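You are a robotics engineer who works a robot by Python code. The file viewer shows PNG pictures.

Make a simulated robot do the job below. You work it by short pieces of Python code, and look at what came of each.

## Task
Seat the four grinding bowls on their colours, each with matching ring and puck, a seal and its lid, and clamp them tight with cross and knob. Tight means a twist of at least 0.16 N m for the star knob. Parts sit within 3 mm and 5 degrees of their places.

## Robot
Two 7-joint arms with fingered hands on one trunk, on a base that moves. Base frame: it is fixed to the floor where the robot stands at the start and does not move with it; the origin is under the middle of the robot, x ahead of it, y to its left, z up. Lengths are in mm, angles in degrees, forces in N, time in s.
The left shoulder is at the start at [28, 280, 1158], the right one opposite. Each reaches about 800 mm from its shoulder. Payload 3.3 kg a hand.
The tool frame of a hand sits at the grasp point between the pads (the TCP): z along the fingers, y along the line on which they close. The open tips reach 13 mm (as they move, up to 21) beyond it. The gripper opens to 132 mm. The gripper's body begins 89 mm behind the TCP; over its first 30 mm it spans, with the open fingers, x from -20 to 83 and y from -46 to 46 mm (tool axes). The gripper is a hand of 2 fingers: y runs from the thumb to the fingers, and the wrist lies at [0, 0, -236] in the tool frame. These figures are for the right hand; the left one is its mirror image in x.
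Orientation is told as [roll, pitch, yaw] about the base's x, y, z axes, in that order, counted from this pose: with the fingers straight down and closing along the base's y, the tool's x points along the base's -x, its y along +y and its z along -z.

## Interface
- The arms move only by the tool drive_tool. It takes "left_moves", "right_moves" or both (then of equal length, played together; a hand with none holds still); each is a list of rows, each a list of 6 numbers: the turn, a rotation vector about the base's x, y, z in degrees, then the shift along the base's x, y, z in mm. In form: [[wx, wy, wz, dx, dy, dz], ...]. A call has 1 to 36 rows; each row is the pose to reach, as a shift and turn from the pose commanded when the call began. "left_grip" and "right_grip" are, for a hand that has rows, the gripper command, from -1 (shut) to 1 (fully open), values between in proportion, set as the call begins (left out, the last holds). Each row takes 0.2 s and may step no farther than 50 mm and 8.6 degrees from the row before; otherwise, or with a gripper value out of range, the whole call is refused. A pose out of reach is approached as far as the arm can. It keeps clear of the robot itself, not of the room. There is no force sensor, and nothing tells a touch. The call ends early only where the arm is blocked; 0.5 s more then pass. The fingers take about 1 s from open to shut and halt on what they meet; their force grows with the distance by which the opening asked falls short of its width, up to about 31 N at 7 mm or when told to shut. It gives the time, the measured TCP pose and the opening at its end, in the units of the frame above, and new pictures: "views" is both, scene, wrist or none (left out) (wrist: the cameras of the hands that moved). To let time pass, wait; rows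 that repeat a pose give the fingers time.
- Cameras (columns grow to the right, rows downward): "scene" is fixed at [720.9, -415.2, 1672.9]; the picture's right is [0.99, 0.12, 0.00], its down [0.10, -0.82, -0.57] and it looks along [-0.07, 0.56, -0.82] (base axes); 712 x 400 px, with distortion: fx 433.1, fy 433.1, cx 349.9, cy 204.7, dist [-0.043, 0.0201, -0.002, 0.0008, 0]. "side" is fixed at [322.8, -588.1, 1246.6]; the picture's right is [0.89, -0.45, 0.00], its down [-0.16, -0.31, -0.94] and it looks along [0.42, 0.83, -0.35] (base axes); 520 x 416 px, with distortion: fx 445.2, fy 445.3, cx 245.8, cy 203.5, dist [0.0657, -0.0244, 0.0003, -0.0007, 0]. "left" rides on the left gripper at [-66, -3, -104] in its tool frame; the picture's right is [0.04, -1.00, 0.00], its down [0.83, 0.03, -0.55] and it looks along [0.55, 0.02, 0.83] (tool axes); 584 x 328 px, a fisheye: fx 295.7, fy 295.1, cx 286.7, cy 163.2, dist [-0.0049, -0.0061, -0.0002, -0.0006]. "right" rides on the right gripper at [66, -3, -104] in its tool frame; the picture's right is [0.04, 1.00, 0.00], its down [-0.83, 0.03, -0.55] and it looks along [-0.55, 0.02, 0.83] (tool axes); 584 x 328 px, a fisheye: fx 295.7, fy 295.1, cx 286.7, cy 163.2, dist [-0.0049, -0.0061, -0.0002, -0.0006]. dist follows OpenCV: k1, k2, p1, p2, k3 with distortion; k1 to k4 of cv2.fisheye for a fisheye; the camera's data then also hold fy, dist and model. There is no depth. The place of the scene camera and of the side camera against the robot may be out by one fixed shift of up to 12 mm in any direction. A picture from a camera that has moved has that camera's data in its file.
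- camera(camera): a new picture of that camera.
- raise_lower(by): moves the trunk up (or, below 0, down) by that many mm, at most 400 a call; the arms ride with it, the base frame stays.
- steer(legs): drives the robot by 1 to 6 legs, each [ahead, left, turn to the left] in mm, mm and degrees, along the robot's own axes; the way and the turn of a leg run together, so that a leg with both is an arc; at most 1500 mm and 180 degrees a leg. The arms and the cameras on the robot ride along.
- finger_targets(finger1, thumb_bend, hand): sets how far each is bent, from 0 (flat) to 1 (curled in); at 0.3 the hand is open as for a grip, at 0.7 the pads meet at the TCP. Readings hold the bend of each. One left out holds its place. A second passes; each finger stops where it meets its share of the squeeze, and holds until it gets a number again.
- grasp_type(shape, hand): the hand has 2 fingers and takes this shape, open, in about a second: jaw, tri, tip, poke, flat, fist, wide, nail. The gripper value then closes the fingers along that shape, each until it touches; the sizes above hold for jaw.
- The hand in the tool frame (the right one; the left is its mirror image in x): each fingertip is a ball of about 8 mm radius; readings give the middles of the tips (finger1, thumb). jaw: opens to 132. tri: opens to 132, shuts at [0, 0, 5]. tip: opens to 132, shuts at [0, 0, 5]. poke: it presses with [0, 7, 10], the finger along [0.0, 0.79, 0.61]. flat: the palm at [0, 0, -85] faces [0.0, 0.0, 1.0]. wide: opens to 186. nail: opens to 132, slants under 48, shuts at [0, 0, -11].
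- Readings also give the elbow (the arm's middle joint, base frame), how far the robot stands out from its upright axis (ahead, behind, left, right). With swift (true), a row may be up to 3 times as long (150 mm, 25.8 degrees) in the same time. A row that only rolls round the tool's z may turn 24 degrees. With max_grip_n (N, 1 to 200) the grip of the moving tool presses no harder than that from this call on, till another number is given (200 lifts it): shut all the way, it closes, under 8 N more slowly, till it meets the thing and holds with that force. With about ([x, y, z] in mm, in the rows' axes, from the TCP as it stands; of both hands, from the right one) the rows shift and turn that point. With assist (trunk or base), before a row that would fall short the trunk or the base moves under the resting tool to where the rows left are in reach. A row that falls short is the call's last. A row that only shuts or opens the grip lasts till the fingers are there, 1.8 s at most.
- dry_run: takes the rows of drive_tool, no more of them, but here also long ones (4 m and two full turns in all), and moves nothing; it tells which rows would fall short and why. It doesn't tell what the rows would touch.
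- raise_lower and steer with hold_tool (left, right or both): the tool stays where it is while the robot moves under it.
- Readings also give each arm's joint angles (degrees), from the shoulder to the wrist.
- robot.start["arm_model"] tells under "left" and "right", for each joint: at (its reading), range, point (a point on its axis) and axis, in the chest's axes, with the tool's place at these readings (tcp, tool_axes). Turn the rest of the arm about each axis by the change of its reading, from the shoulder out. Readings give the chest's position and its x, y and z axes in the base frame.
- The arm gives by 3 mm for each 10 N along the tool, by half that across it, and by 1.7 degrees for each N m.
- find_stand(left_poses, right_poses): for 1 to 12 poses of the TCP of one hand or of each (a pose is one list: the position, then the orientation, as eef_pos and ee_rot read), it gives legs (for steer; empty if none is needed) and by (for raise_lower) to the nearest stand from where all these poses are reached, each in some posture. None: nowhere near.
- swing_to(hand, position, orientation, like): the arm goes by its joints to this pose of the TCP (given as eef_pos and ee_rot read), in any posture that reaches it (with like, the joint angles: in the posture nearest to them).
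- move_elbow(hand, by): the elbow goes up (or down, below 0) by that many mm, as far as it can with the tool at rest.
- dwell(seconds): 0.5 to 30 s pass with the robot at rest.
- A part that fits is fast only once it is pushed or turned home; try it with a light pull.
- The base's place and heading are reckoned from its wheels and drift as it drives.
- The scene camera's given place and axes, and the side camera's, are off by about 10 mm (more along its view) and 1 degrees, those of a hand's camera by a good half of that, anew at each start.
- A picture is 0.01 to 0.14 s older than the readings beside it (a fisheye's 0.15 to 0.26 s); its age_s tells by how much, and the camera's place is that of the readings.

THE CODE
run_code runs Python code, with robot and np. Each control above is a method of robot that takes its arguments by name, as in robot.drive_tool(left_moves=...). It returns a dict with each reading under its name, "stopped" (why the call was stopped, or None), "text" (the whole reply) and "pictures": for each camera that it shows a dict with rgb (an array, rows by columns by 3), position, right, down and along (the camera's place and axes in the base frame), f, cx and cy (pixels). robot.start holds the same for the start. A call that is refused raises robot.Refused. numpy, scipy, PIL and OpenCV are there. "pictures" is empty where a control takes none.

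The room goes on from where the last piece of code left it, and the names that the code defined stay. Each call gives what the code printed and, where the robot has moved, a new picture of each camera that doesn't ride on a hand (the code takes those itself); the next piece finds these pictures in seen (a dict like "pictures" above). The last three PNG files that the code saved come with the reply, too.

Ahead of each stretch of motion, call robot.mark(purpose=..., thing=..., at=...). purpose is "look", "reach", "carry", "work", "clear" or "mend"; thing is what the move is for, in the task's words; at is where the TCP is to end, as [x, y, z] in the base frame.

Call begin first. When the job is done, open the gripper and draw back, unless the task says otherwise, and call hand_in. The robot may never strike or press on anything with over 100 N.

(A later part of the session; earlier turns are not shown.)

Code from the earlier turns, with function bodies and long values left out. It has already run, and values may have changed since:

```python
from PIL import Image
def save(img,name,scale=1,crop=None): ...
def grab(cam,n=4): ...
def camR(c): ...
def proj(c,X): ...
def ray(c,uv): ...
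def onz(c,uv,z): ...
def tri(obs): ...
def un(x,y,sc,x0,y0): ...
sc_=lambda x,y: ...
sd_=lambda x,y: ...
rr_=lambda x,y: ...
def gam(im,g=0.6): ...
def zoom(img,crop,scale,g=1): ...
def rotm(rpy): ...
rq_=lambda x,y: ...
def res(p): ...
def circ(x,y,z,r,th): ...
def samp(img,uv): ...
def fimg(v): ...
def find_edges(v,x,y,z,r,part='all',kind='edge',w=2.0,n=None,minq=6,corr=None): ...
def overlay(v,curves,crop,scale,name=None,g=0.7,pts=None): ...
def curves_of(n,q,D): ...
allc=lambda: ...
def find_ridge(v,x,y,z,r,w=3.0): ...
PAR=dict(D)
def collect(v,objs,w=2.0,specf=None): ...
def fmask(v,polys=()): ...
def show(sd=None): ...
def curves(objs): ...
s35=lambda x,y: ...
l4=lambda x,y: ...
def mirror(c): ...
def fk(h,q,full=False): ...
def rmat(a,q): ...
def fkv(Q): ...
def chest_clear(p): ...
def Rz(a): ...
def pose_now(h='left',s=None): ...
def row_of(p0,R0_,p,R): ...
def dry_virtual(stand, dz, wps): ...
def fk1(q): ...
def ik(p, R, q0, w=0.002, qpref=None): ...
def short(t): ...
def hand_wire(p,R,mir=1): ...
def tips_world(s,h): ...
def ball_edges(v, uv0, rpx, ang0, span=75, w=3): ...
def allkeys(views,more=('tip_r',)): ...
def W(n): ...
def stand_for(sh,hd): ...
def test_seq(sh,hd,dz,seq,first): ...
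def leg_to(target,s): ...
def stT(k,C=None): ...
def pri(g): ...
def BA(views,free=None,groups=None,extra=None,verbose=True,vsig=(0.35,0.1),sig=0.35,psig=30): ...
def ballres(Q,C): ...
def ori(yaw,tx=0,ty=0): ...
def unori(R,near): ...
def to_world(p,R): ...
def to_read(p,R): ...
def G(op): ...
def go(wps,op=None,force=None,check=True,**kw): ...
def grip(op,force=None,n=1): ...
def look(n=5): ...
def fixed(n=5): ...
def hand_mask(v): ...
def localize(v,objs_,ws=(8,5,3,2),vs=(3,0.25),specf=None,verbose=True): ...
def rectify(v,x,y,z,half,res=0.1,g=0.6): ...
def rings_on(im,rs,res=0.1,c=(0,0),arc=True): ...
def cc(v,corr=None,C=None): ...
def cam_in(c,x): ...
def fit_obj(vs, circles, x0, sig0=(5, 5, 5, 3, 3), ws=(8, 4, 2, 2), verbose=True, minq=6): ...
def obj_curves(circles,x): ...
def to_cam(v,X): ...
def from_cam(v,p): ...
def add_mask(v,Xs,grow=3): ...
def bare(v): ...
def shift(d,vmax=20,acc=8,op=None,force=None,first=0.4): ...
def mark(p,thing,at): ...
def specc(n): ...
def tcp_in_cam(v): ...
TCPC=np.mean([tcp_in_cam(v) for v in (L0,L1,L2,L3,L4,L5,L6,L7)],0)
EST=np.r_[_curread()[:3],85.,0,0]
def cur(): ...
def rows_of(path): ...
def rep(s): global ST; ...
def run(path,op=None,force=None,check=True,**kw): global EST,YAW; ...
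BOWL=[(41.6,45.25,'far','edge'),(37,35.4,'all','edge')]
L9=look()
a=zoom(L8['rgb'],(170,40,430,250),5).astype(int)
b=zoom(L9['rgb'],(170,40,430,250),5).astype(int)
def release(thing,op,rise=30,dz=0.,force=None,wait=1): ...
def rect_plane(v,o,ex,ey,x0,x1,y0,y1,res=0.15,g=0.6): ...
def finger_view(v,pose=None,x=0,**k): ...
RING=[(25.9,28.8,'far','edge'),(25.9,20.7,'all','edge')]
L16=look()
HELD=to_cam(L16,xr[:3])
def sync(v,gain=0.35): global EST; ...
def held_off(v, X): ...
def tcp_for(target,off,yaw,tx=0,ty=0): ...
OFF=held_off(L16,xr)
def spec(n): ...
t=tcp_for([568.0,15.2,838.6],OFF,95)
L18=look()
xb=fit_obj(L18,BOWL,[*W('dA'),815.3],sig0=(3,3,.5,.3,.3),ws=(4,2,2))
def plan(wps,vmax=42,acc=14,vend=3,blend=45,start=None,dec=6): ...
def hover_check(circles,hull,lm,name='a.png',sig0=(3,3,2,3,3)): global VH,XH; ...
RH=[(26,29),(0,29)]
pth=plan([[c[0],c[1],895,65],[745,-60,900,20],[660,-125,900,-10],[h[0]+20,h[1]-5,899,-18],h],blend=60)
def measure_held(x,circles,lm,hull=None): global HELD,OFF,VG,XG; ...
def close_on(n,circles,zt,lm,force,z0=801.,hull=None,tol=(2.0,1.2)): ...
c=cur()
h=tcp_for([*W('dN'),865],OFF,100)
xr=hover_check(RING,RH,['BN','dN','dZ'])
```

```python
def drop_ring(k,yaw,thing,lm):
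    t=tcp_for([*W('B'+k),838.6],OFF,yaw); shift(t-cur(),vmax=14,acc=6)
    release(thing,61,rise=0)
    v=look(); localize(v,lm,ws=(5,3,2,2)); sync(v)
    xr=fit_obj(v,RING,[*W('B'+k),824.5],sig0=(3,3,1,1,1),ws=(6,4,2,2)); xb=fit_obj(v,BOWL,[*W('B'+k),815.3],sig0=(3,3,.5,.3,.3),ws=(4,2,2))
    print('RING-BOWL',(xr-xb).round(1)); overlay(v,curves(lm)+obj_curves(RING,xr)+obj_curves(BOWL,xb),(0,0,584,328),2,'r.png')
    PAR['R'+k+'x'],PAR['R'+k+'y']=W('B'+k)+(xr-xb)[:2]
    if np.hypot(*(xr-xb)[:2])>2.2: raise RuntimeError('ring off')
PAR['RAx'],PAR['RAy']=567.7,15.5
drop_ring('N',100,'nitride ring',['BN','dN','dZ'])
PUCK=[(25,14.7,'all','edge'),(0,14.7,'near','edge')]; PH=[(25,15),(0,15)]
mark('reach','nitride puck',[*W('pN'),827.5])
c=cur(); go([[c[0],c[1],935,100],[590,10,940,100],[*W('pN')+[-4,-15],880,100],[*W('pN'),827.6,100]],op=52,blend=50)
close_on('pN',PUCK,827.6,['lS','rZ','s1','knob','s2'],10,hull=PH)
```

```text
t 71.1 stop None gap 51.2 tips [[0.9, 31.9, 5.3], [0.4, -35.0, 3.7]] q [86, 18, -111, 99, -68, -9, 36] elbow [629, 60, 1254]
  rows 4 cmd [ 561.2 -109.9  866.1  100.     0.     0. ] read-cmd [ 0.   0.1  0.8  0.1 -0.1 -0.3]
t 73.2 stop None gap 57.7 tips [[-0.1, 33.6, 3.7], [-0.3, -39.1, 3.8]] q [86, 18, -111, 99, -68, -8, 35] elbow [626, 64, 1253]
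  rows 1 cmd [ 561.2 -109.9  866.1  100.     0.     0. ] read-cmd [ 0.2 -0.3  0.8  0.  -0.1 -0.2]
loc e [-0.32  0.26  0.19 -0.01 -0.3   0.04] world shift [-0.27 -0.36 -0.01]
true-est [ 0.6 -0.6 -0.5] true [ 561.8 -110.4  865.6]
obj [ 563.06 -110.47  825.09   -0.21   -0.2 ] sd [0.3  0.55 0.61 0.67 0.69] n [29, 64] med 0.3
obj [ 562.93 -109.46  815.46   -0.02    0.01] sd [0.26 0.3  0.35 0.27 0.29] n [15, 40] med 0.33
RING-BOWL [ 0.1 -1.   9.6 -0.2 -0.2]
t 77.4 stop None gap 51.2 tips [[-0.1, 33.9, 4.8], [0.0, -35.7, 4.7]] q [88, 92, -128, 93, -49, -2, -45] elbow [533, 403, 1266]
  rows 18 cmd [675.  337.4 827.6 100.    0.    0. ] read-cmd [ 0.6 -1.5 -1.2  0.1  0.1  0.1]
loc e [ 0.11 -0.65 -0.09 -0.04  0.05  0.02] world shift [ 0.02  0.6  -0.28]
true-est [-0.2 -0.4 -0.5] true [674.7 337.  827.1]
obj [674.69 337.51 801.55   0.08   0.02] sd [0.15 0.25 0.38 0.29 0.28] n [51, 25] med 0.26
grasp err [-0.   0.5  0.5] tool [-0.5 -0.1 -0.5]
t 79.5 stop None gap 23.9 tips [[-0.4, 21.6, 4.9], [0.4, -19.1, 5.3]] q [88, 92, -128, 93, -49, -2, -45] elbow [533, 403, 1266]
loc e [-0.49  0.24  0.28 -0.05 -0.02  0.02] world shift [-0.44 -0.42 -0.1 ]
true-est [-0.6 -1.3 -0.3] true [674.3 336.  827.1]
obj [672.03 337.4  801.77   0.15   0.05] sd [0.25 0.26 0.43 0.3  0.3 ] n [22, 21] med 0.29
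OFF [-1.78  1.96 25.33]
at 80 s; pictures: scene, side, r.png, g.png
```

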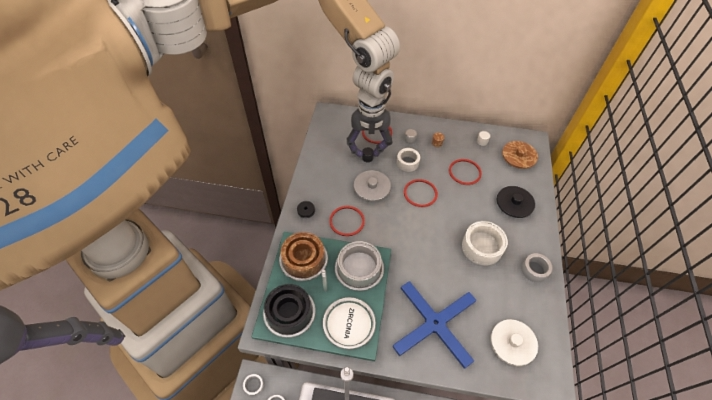

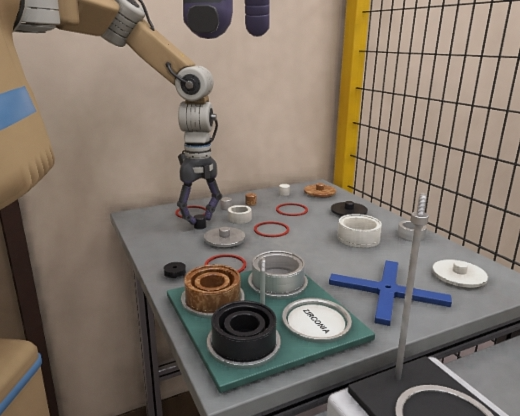

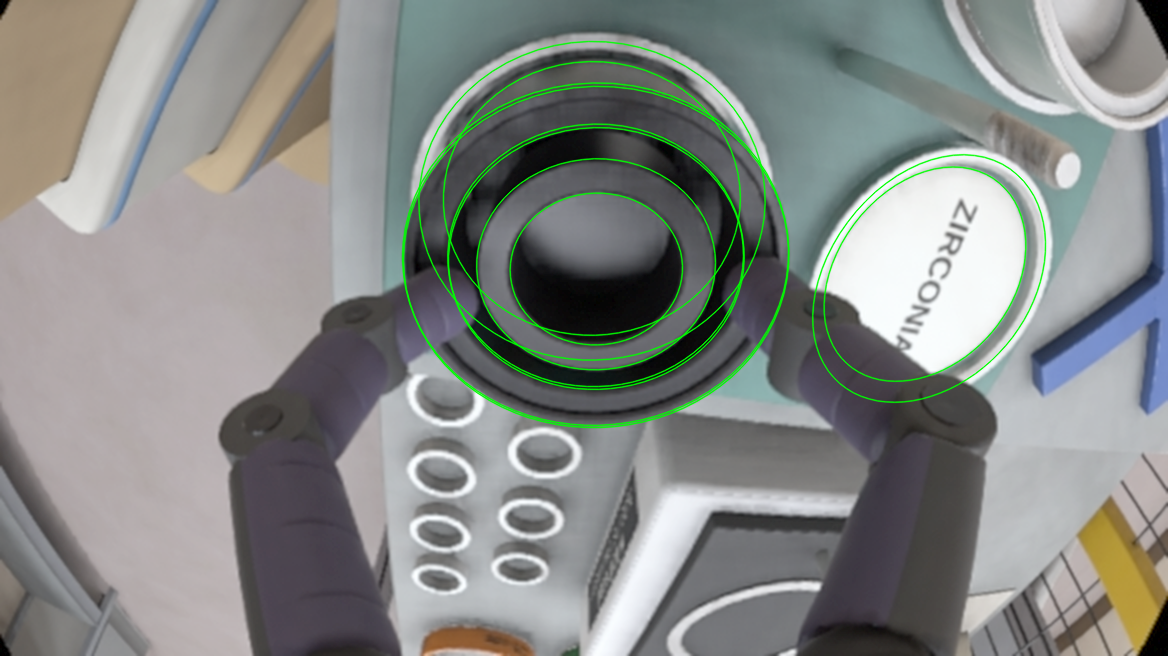

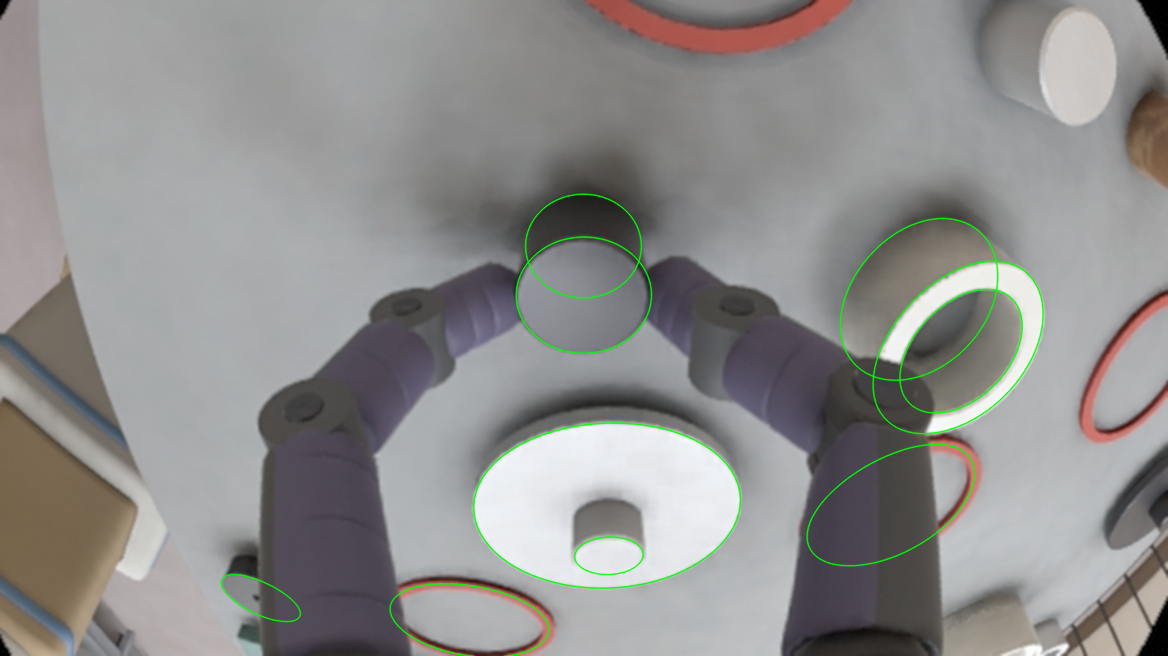

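```python
PAR['BNx'],PAR['BNy']=562.7,-109.0; PAR['RNx'],PAR['RNy']=562.8,-110.0; PAR['Ring_z']=850.8
_spec5=spec
def spec(n):
    if n[0]=='R': return [('Ring_z','ring_R','far','edge'),('Ring_z','ring_r','all','edge')]
    return _spec5(n)
mark('carry','nitride puck',[*W('BN'),864])
c=cur(); tg=(W('BN')+W('RN'))/2; h=tcp_for([*tg,862],OFF,100)
go([[c[0],c[1],880,100],[590,20,942,100],[h[0],h[1],938,100],h],blend=50)
xp=hover_check(PUCK,PH,['BN','dN','dZ','RN'])
```

```text
t 83.7 stop None gap 24.0 tips [[-0.4, 21.6, 4.9], [0.4, -19.1, 5.3]] q [90, 18, -113, 101, -67, -5, 37] elbow [631, 63, 1279]
  rows 18 cmd [ 565.  -110.9  887.3  100.     0.     0. ] read-cmd [ 0.1  0.  -0.5  0.1  0.1  0.1]
loc e [-0.38 -0.03  1.73  0.01 -0.27  0.08] world shift [-0.25 -0.97 -1.46]
true-est [ 0.8  0.5 -0.3] true [ 565.7 -110.4  887. ]
pred [ 563.61 -109.06  861.66    0.      0.  ]
obj [ 563.87 -109.29  860.8     2.23   -0.48] sd [0.25 0.4  0.82 0.61 0.83] n [31, 23] med 0.2
at 84 s; pictures: scene, side, a.png
```

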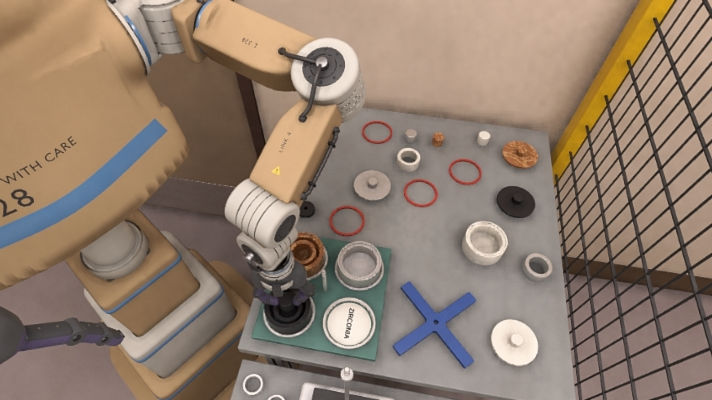

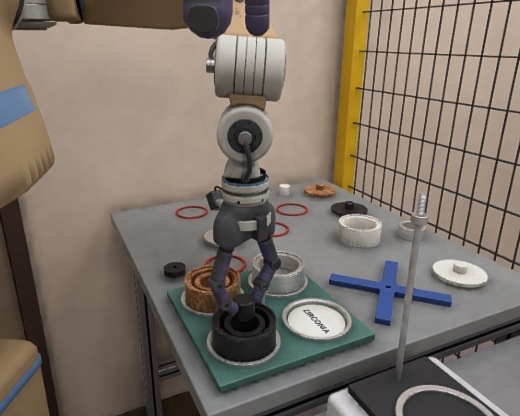

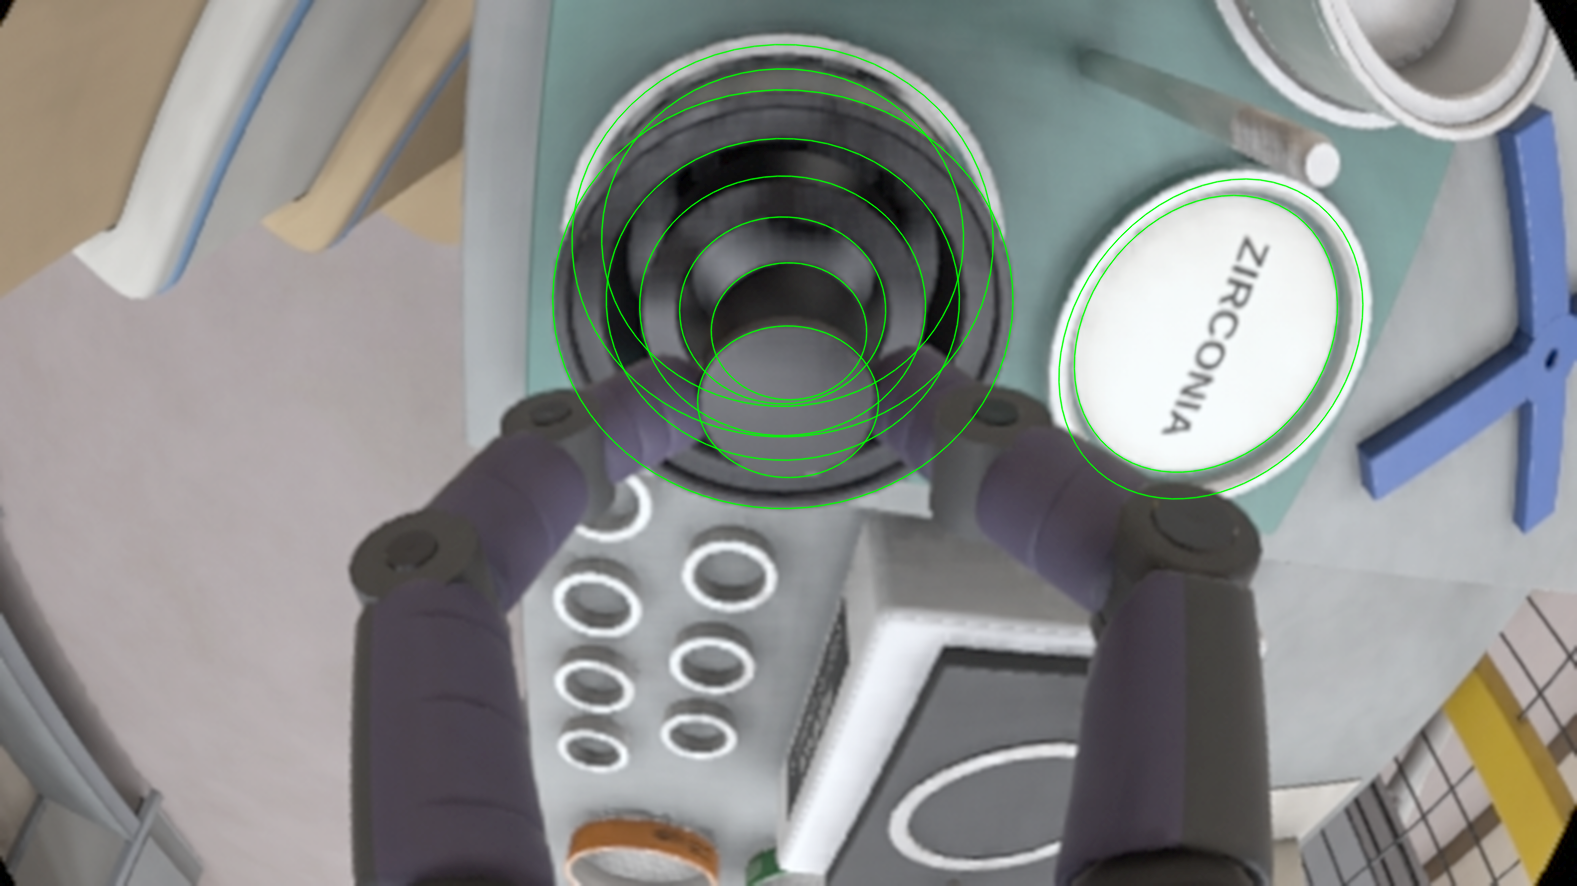

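```python
def drop_puck(k,yaw,thing,lm):
    tg=(W('B'+k)+W('R'+k))/2; t=tcp_for([*tg,838.6],OFF,yaw); t[2]=864.6; shift(t-cur(),vmax=14,acc=6)
    release(thing,34,rise=0)
    v=look(); localize(v,lm,ws=(5,3,2,2)); sync(v)
    xp=fit_obj(v,PUCK[:1],[*W('B'+k),824.8],sig0=(3,3,1,1,1),ws=(7,4,2,2)); xr=fit_obj(v,RING,[*W('R'+k),824.8],sig0=(3,3,1,1,1),ws=(4,2,2)); xb=fit_obj(v,BOWL,[*W('B'+k),815.3],sig0=(3,3,.5,.3,.3),ws=(4,2,2))
    print('PUCK-BOWL',(xp-xb).round(1),'RING-BOWL',(xr-xb).round(1)); overlay(v,obj_curves(PUCK[:1],xp)+obj_curves(RING,xr)+obj_curves(BOWL,xb),(160,20,430,230),4.5,'r.png')
    global VP; VP=v
    if np.hypot(*(xp-xb)[:2])>2.2 or np.hypot(*(xr-xb)[:2])>2.2: raise RuntimeError('off')
drop_puck('N',100,'nitride puck',['BN','dN','dZ','RN'])
a=zoom(L16['rgb'],(85,135,225,255),6,0.8); b=zoom(L9['rgb'],(50,0,190,120),6,0.8); Image.fromarray(np.hstack([a,b])).save('a.png')
Image.fromarray(np.hstack([rings_on(rectify(L9,*W('s1'),z,48,res=.15,g=.8),[36,38.6,41],res=.15) for z in(801,805)])).save('b.png')
```

```text
t 84.9 stop None gap 24.0 tips [[-0.4, 21.6, 4.9], [0.4, -19.1, 5.3]] q [88, 18, -114, 98, -65, -6, 35] elbow [628, 59, 1262]
  rows 4 cmd [ 565.  -110.9  864.6  100.     0.     0. ] read-cmd [ 1.9  1.1 -0.3  0.1  0.2  0.1]
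t 86.3 stop None gap 32.1 tips [[-0.3, 25.3, 4.8], [0.5, -22.8, 5.1]] q [88, 18, -114, 98, -65, -6, 35] elbow [626, 60, 1258]
  rows 1 cmd [ 565.  -110.9  864.6  100.     0.     0. ] read-cmd [ 1.9  1.6 -0.6  0.1  0.1  0.1]
loc e [-0.05 -0.68 -0.64  0.03 -0.31  0.01] world shift [-0.17  0.91  0.16]
true-est [-0.   0.6 -0.7] true [ 565.  -110.4  863.9]
obj [ 563.45 -112.16  823.94    0.98    0.33] sd [0.47 0.66 0.89 0.9  0.93] n [50] med 0.37
obj [ 562.74 -109.95  825.41   -0.44   -0.37] sd [0.46 0.6  0.73 0.74 0.86] n [13, 42] med 0.59
obj [ 562.86 -109.09  815.44   -0.02    0.  ] sd [0.3  0.3  0.37 0.28 0.29] n [9, 37] med 0.33
PUCK-BOWL [ 0.6 -3.1  8.5  1.   0.3] RING-BOWL [-0.1 -0.9 10.  -0.4 -0.4]
Traceback (most recent call last):
  File "code43", line 10, in <module>
    drop_puck('N',100,'nitride puck',['BN','dN','dZ','RN'])
    ~~~~~~~~~^^^^^^^^^^^^^^^^^^^^^^^^^^^^^^^^^^^^^^^^^^^^^^
  File "code43", line 9, in drop_puck
    if np.hypot(*(xp-xb)[:2])>2.2 or np.hypot(*(xr-xb)[:2])>2.2: raise RuntimeError('off')
                                                                 ^^^^^^^^^^^^^^^^^^^^^^^^^
RuntimeError: off
at 86 s; pictures: scene, side, r.png
```

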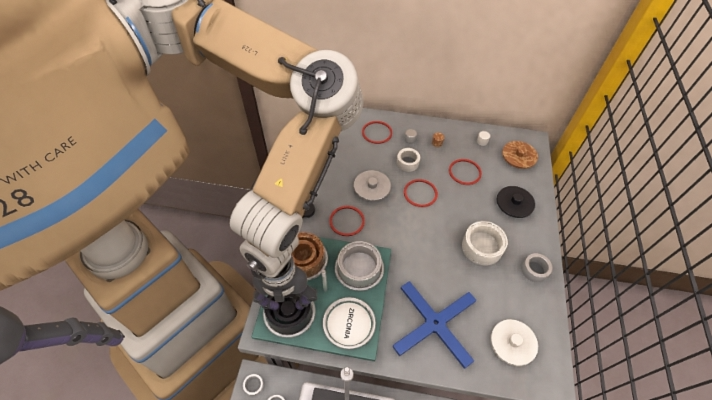

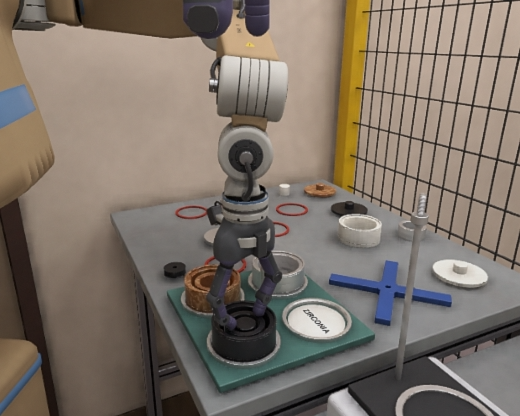

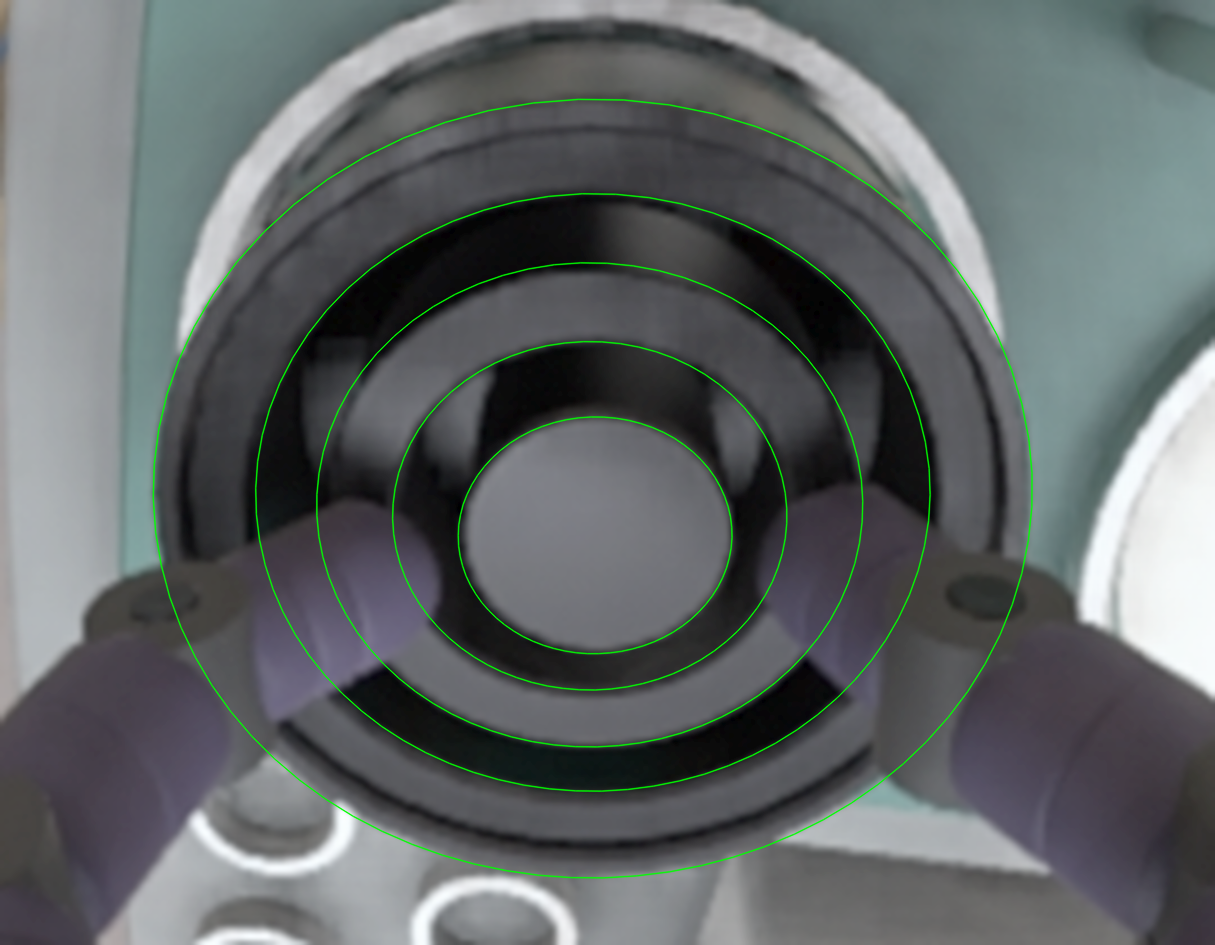

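```python
S9,D9=fixed(10)
a=rings_on(rectify(S9,*W('BN'),850.6,50,res=.2,g=.45),[14.7,20.7,28.8],res=.2); b=rings_on(rectify(D9,*W('BN'),850.6,50,res=.2,g=.45),[14.7,20.7,28.8],res=.2); c_=rings_on(rectify(VP,*W('BN'),850.6,50,res=.2,g=.55),[14.7,20.7,28.8],res=.2)
Image.fromarray(np.hstack([a,b,c_])).save('c.png')
a=zoom(L16['rgb'],(85,135,225,255),5.5,0.8); b=zoom(L9['rgb'],(50,0,190,120),5.5,0.8); Image.fromarray(np.hstack([a,b])).save('a.png')
Image.fromarray(np.hstack([rings_on(rectify(L9,*W('s1'),z,48,res=.15,g=.8),[36,38.6,41],res=.15) for z in(801,805)])).save('b.png')
```

```text
at 86 s; pictures: c.png, a.png, b.png
```

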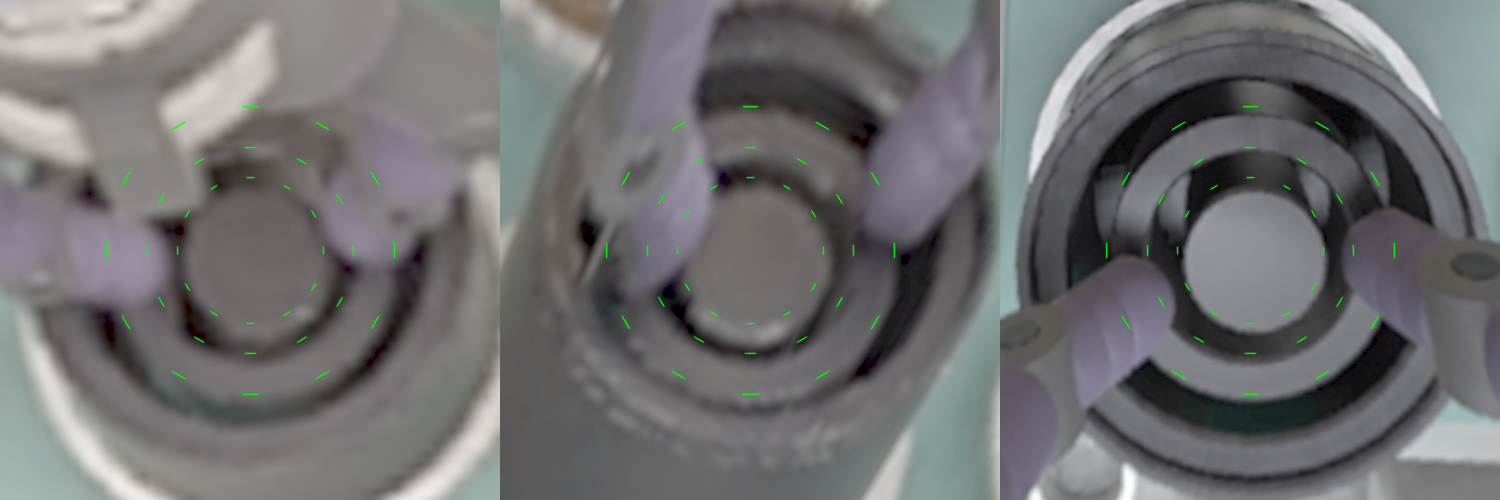

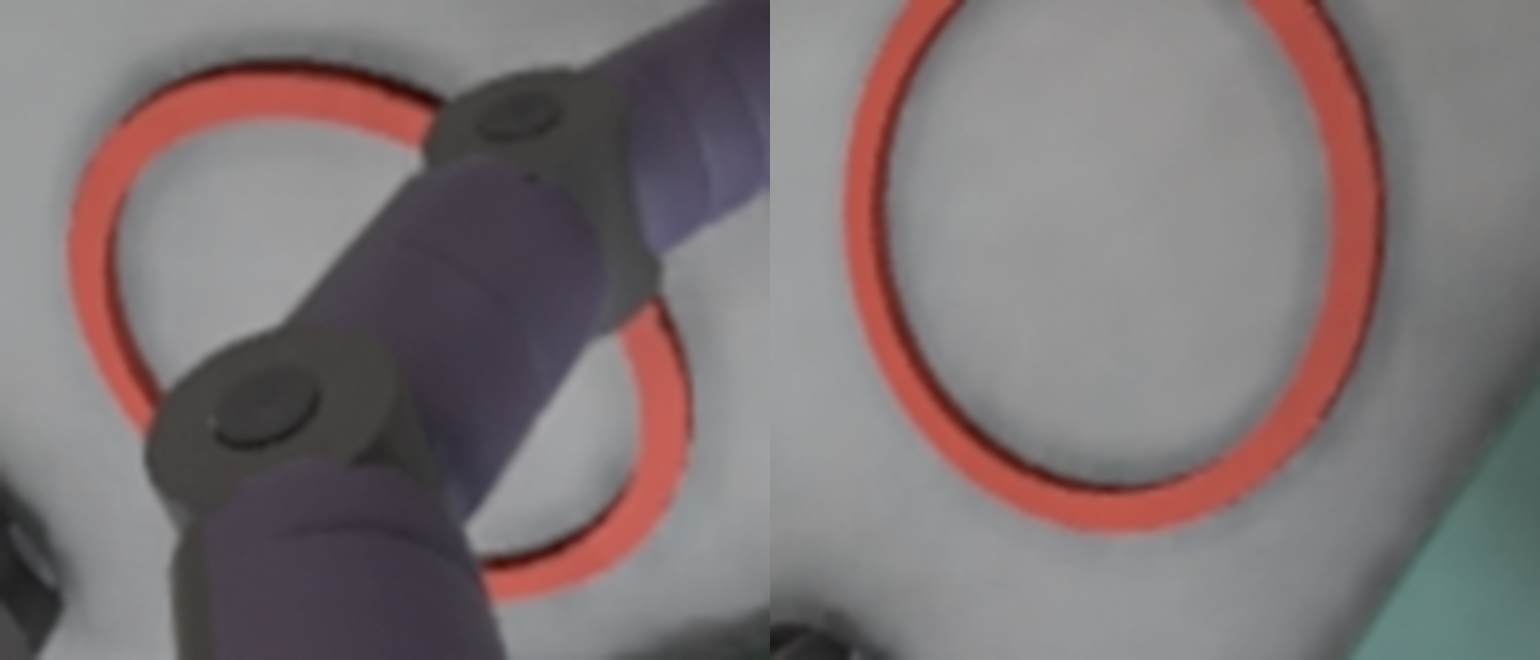

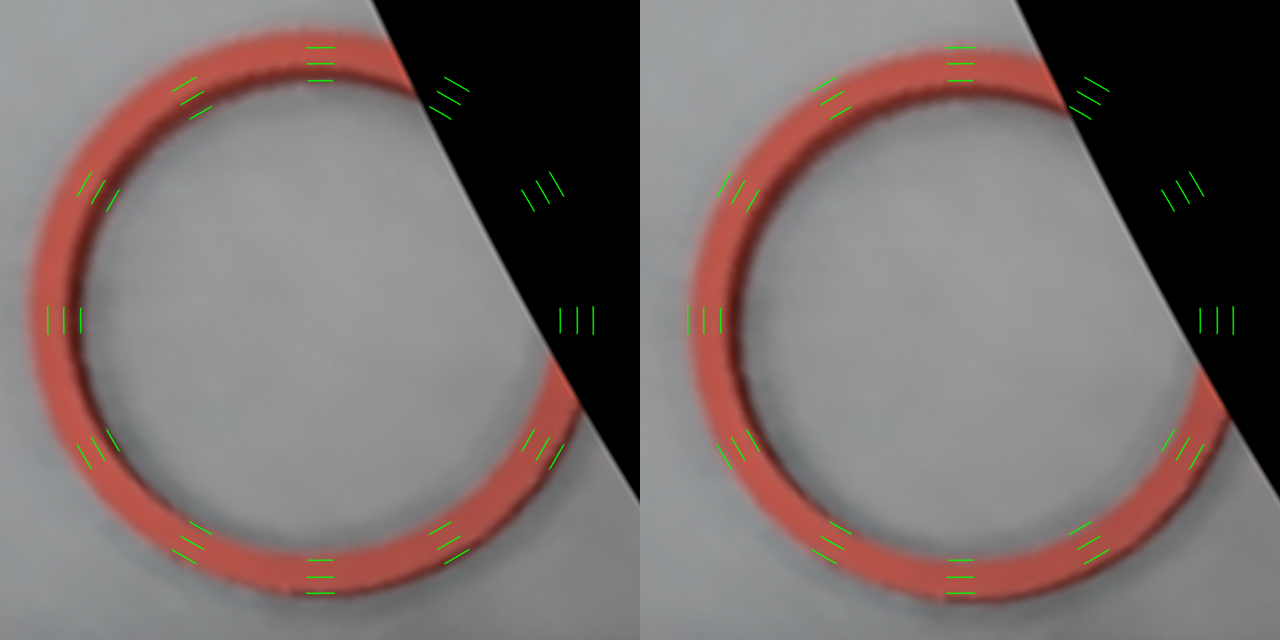

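```python
pk=np.array([563.7,-111.4])
mark('mend','nitride puck',[562.7,-112,862])
c=cur(); a=np.r_[pk+[0,-3],869,100,0,0]
run(np.array([c+[0,0,3,0,0,0],(c+a)/2+[0,0,2,0,0,0],a,a,a]),op=3,check=False)
v=look(); localize(v,['BN','dN','dZ','RN'],ws=(5,3,2,2)); sync(v)
overlay(v,obj_curves(PUCK[:1],np.r_[pk,825.6,0,0]),(160,20,430,230),4.5,'r.png')
```

```text
t 87.8 stop None gap 5.2 tips [[0.4, 7.3, 4.4], [-0.8, -6.9, 2.6]] q [89, 17, -116, 99, -64, -5, 36] elbow [626, 54, 1266]
  rows 5 cmd [ 563.7 -114.4  869.   100.     0.     0. ] read-cmd [ 0.4 -1.1  0.5  0.1  0.1  0.1]
loc e [-0.76 -0.06  1.22 -0.05 -0.35  0.12] world shift [-0.67 -0.72 -1.05]
true-est [ 0.6 -0.5 -0.2] true [ 564.3 -114.9  868.8]
at 88 s; pictures: scene, side, r.png
```

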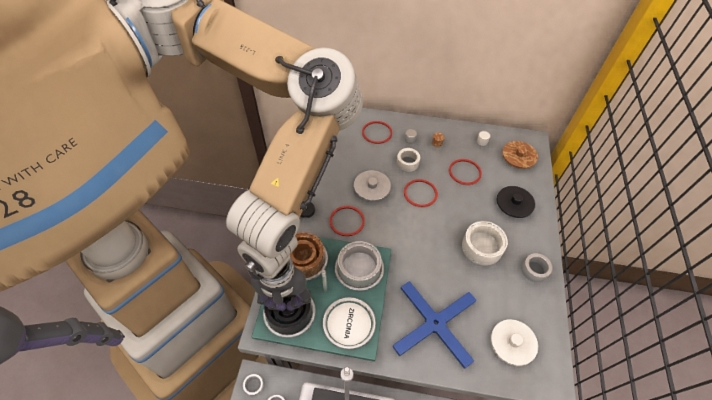

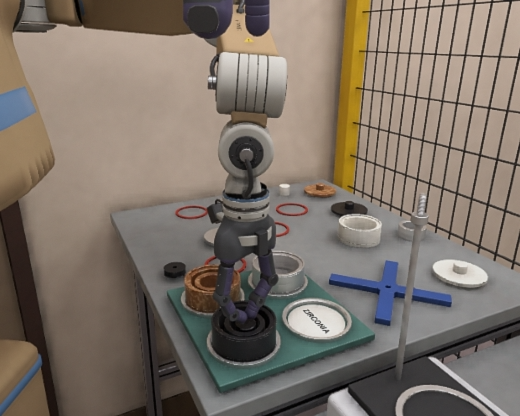

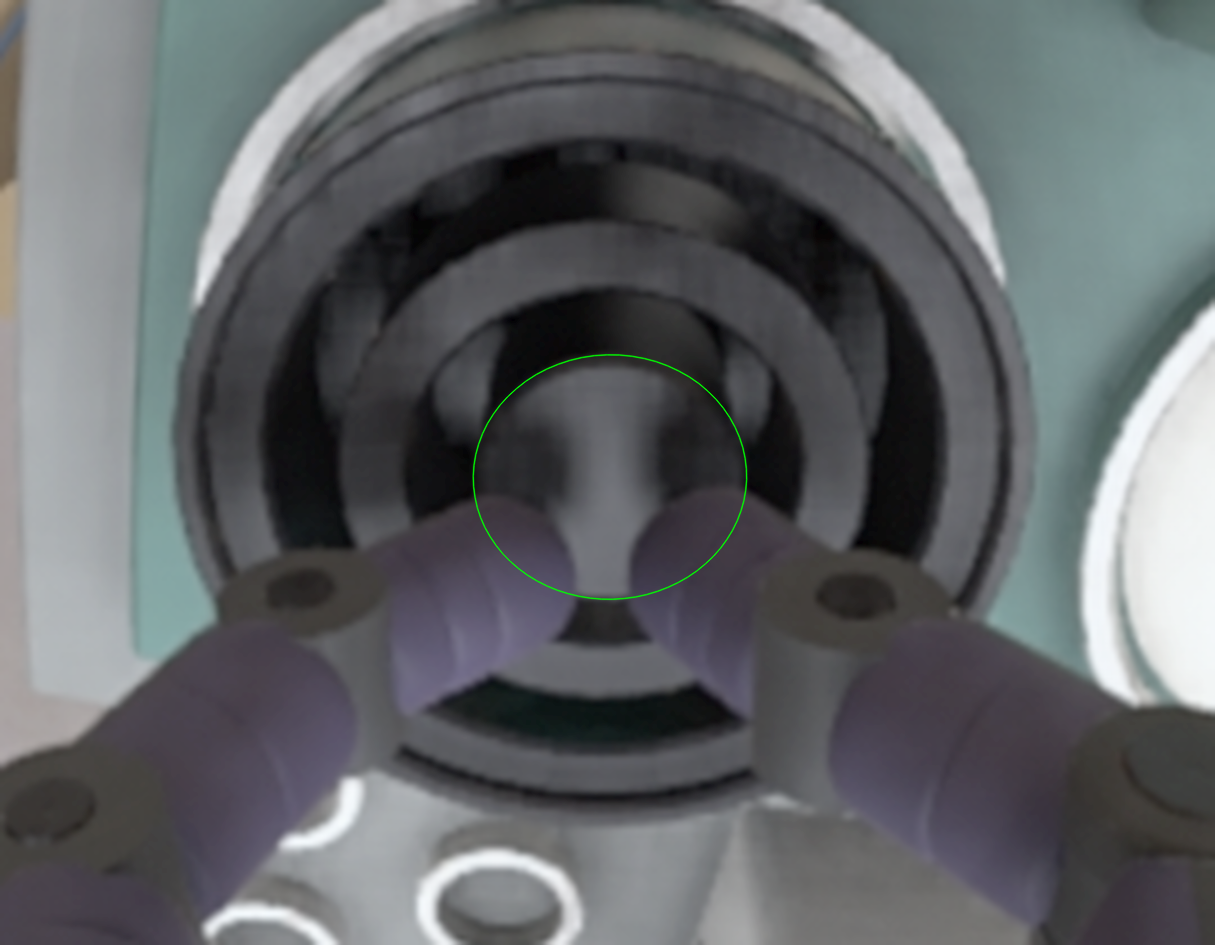

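```python
def puck_state(k,lm,pk0=None,show='r.png'):
    v=look(); localize(v,lm,ws=(5,3,2,2),verbose=False); sync(v)
    xr=fit_obj(v,RING,[*W('R'+k),825.0],sig0=(3,3,.2,.2,.2),ws=(4,2,2)); xp=fit_obj(v,[(25.7,14.3,'all','edge')],[*(W('B'+k) if pk0 is None else pk0),825.0],sig0=(3,3,.2,.2,.2),ws=(7,4,2,2)); xb=fit_obj(v,BOWL,[*W('B'+k),815.3],sig0=(3,3,.5,.3,.3),ws=(4,2,2))
    print('PUCK-BOWL',(xp-xb).round(1)[:2],'RING-BOWL',(xr-xb).round(1)[:2]); overlay(v,obj_curves([(25.7,14.3)],xp)+obj_curves(RING,xr)+obj_curves(BOWL,xb),(160,20,430,230),4.5,show); return v,xp,xr,xb
c=cur(); a=c.copy(); a[2]=860.8; b=a+[-0.9,2.8,0,0,0,0]
run(np.array([c+[0,0,-4,0,0,0],a+[0,0,1.5,0,0,0],a,a,(a+b)/2,b,b,b+[0,0,3,0,0,0],b+[0,0,9,0,0,0]]),check=False)
v,xp,xr,xb=puck_state('N',['BN','dN','dZ','RN'])
```

```text
t 90.1 stop None gap 2.9 tips [[0.4, 10.7, 4.7], [-0.5, -11.5, 4.2]] q [89, 17, -115, 100, -65, -6, 37] elbow [628, 56, 1266]
  rows 9 cmd [ 563.  -111.8  869.8  100.     0.     0. ] read-cmd [-0.8  0.8 -1.1  0.1  0.1  0.1]
true-est [-1.   0.5 -1.2] true [ 562.  -111.2  868.6]
obj [ 563.22 -109.91  825.01   -0.      0.  ] sd [0.25 0.22 0.2  0.2  0.2 ] n [4, 27] med 0.28
obj [ 562.88 -108.4   825.     -0.      0.  ] sd [0.35 0.76 0.2  0.2  0.2 ] n [9] med 0.81
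obj [ 562.89 -108.99  815.38   -0.02    0.03] sd [0.33 0.3  0.39 0.28 0.29] n [8, 24] med 0.42
PUCK-BOWL [-0.   0.6] RING-BOWL [ 0.3 -0.9]
at 90 s; pictures: scene, side, r.png
```

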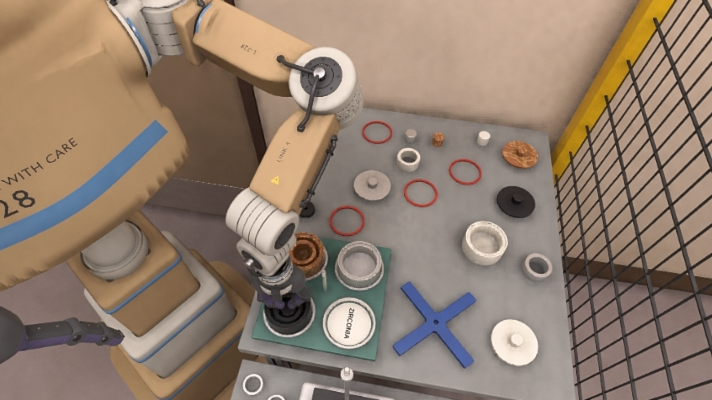

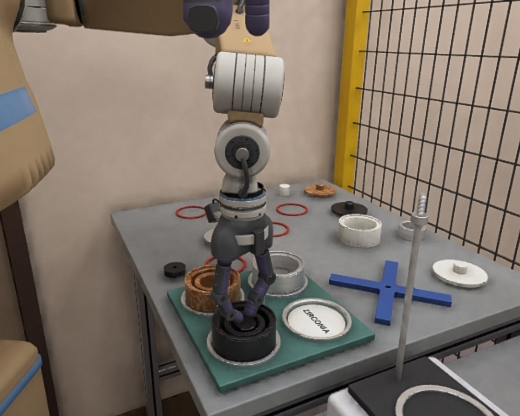

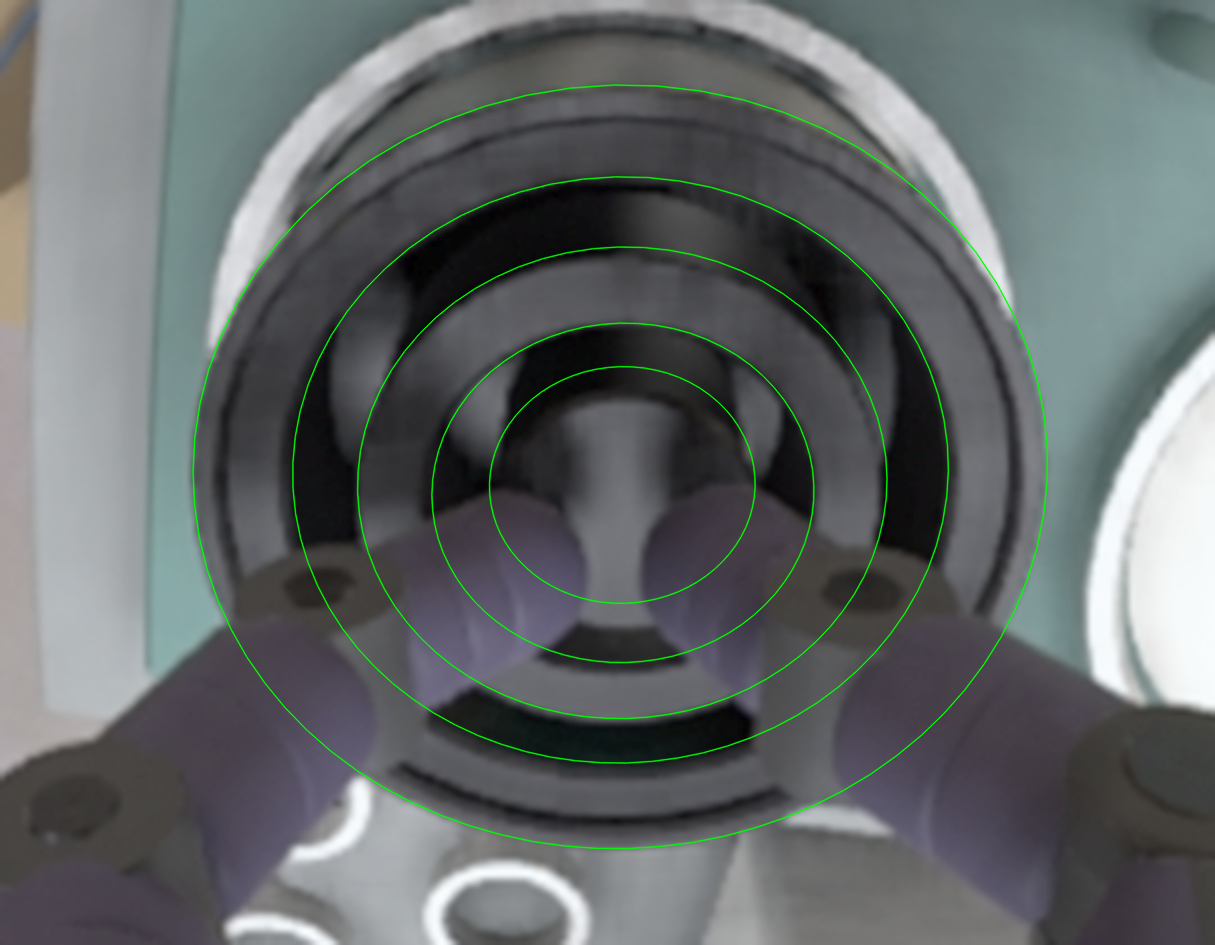

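```python
def rect3(k,v,name='c.png'):
    S,D_=fixed(8); Image.fromarray(np.hstack([rings_on(rectify(u,*W('B'+k),850.6,40,res=.15,g=.5),[14.7,20.7,28.8],res=.15) for u in(S,D_,v)])).save(name); return S,D_
c=cur(); a=np.r_[pk+[0,-3],858.5,100,0,0]; b=a+[-0.9,2.8,0,0,0,0]
run(np.array([a+[0,0,7,0,0,0],a+[0,0,2.5,0,0,0],a,a,(a+b)/2,b]),check=False)
v=look(); localize(v,['BN','dN','dZ','RN'],ws=(5,3,2,2)); print(from_cam(v,TCPC).round(1))
S,D_=rect3('N',v); Image.fromarray(np.hstack([finger_view(D_),finger_view(v)])).save('b.png')
```

```text
t 91.8 stop None gap 4.1 tips [[0.5, 6.2, 2.3], [0.0, -6.3, 3.1]] q [88, 17, -116, 98, -64, -6, 36] elbow [627, 52, 1261]
  rows 6 cmd [ 562.8 -111.6  858.5  100.     0.     0. ] read-cmd [ 1.2 -2.6  4.2  0.  -0.1 -0.1]
loc e [ 1.03  0.68  1.45 -0.13 -0.27  0.14] world shift [ 1.21 -1.22 -0.82]
[ 564.8 -114.1  862. ]
at 92 s; pictures: scene, side, c.png, b.png
```

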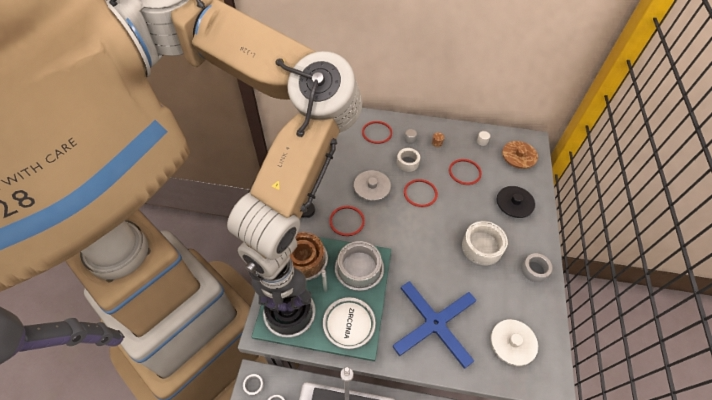

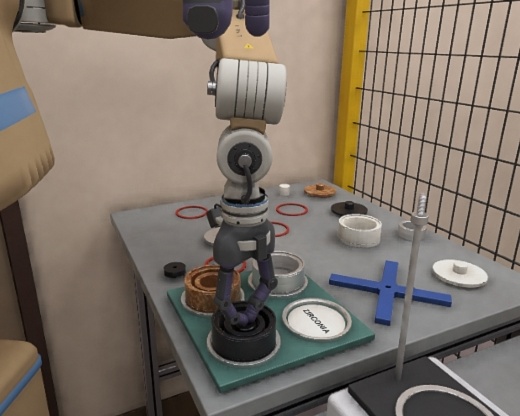

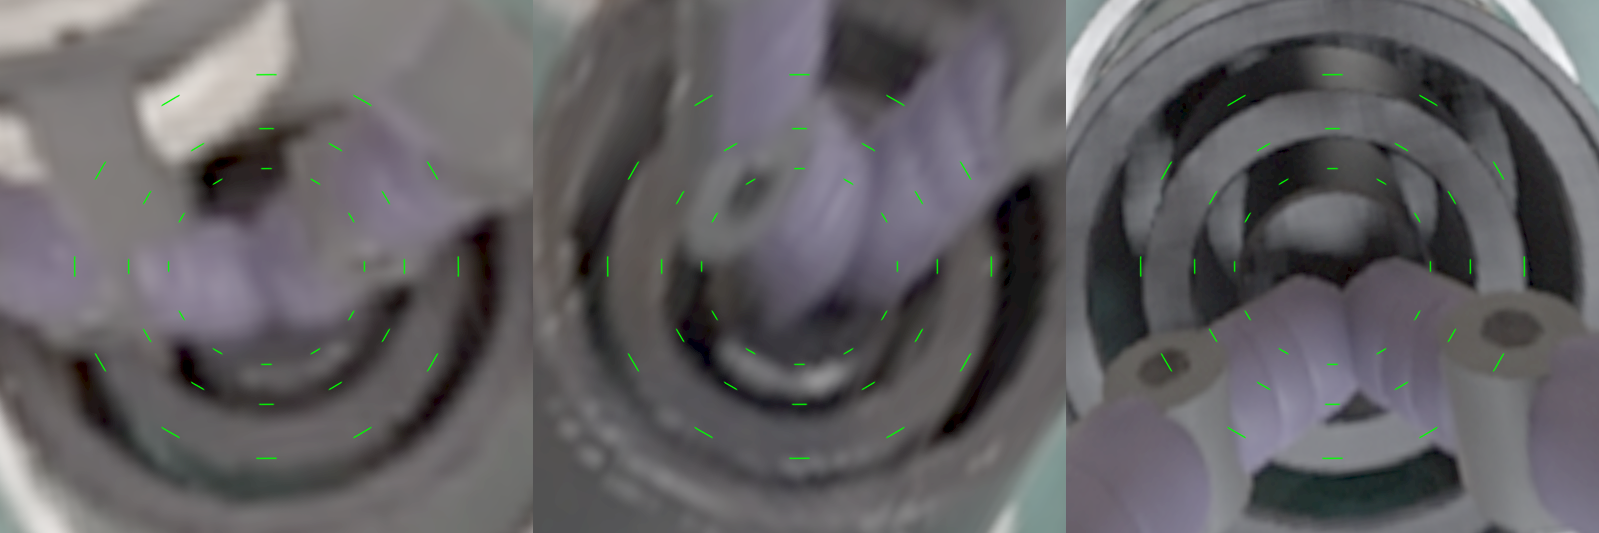

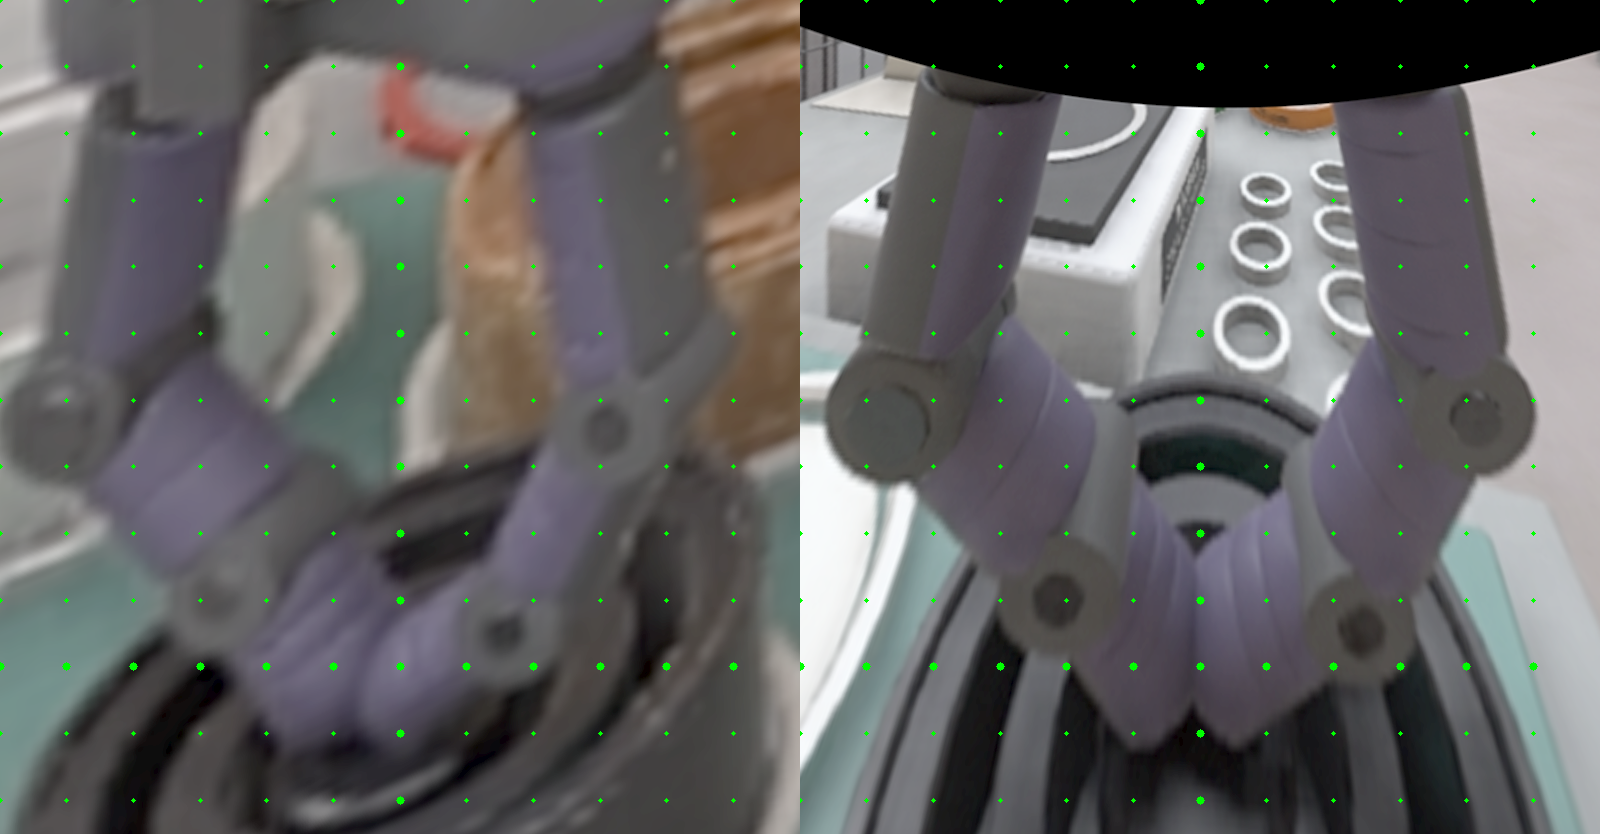

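```python
c=cur(); b=c+[-0.3,2.0,1.5,0,0,0]
run(np.array([(c+b)/2,b,b]),check=False)
v=look(); localize(v,['BN','dN','dZ','RN'],ws=(5,3,2,2)); print(from_cam(v,TCPC).round(1))
S,D_=rect3('N',v)
```

```text
t 92.9 stop None gap 2.2 tips [[-0.7, 6.3, 4.0], [0.0, -6.3, 3.1]] q [88, 17, -116, 99, -64, -6, 36] elbow [626, 56, 1262]
  rows 3 cmd [ 562.5 -109.6  860.   100.     0.     0. ] read-cmd [ 0.4 -1.1  3.5  0.  -0.1 -0.1]
loc e [ 0.32 -0.29  1.26 -0.12 -0.23  0.18] world shift [ 0.39 -0.41 -1.21]
[ 562.  -111.3  862.7]
at 93 s; pictures: scene, side, c.png
```

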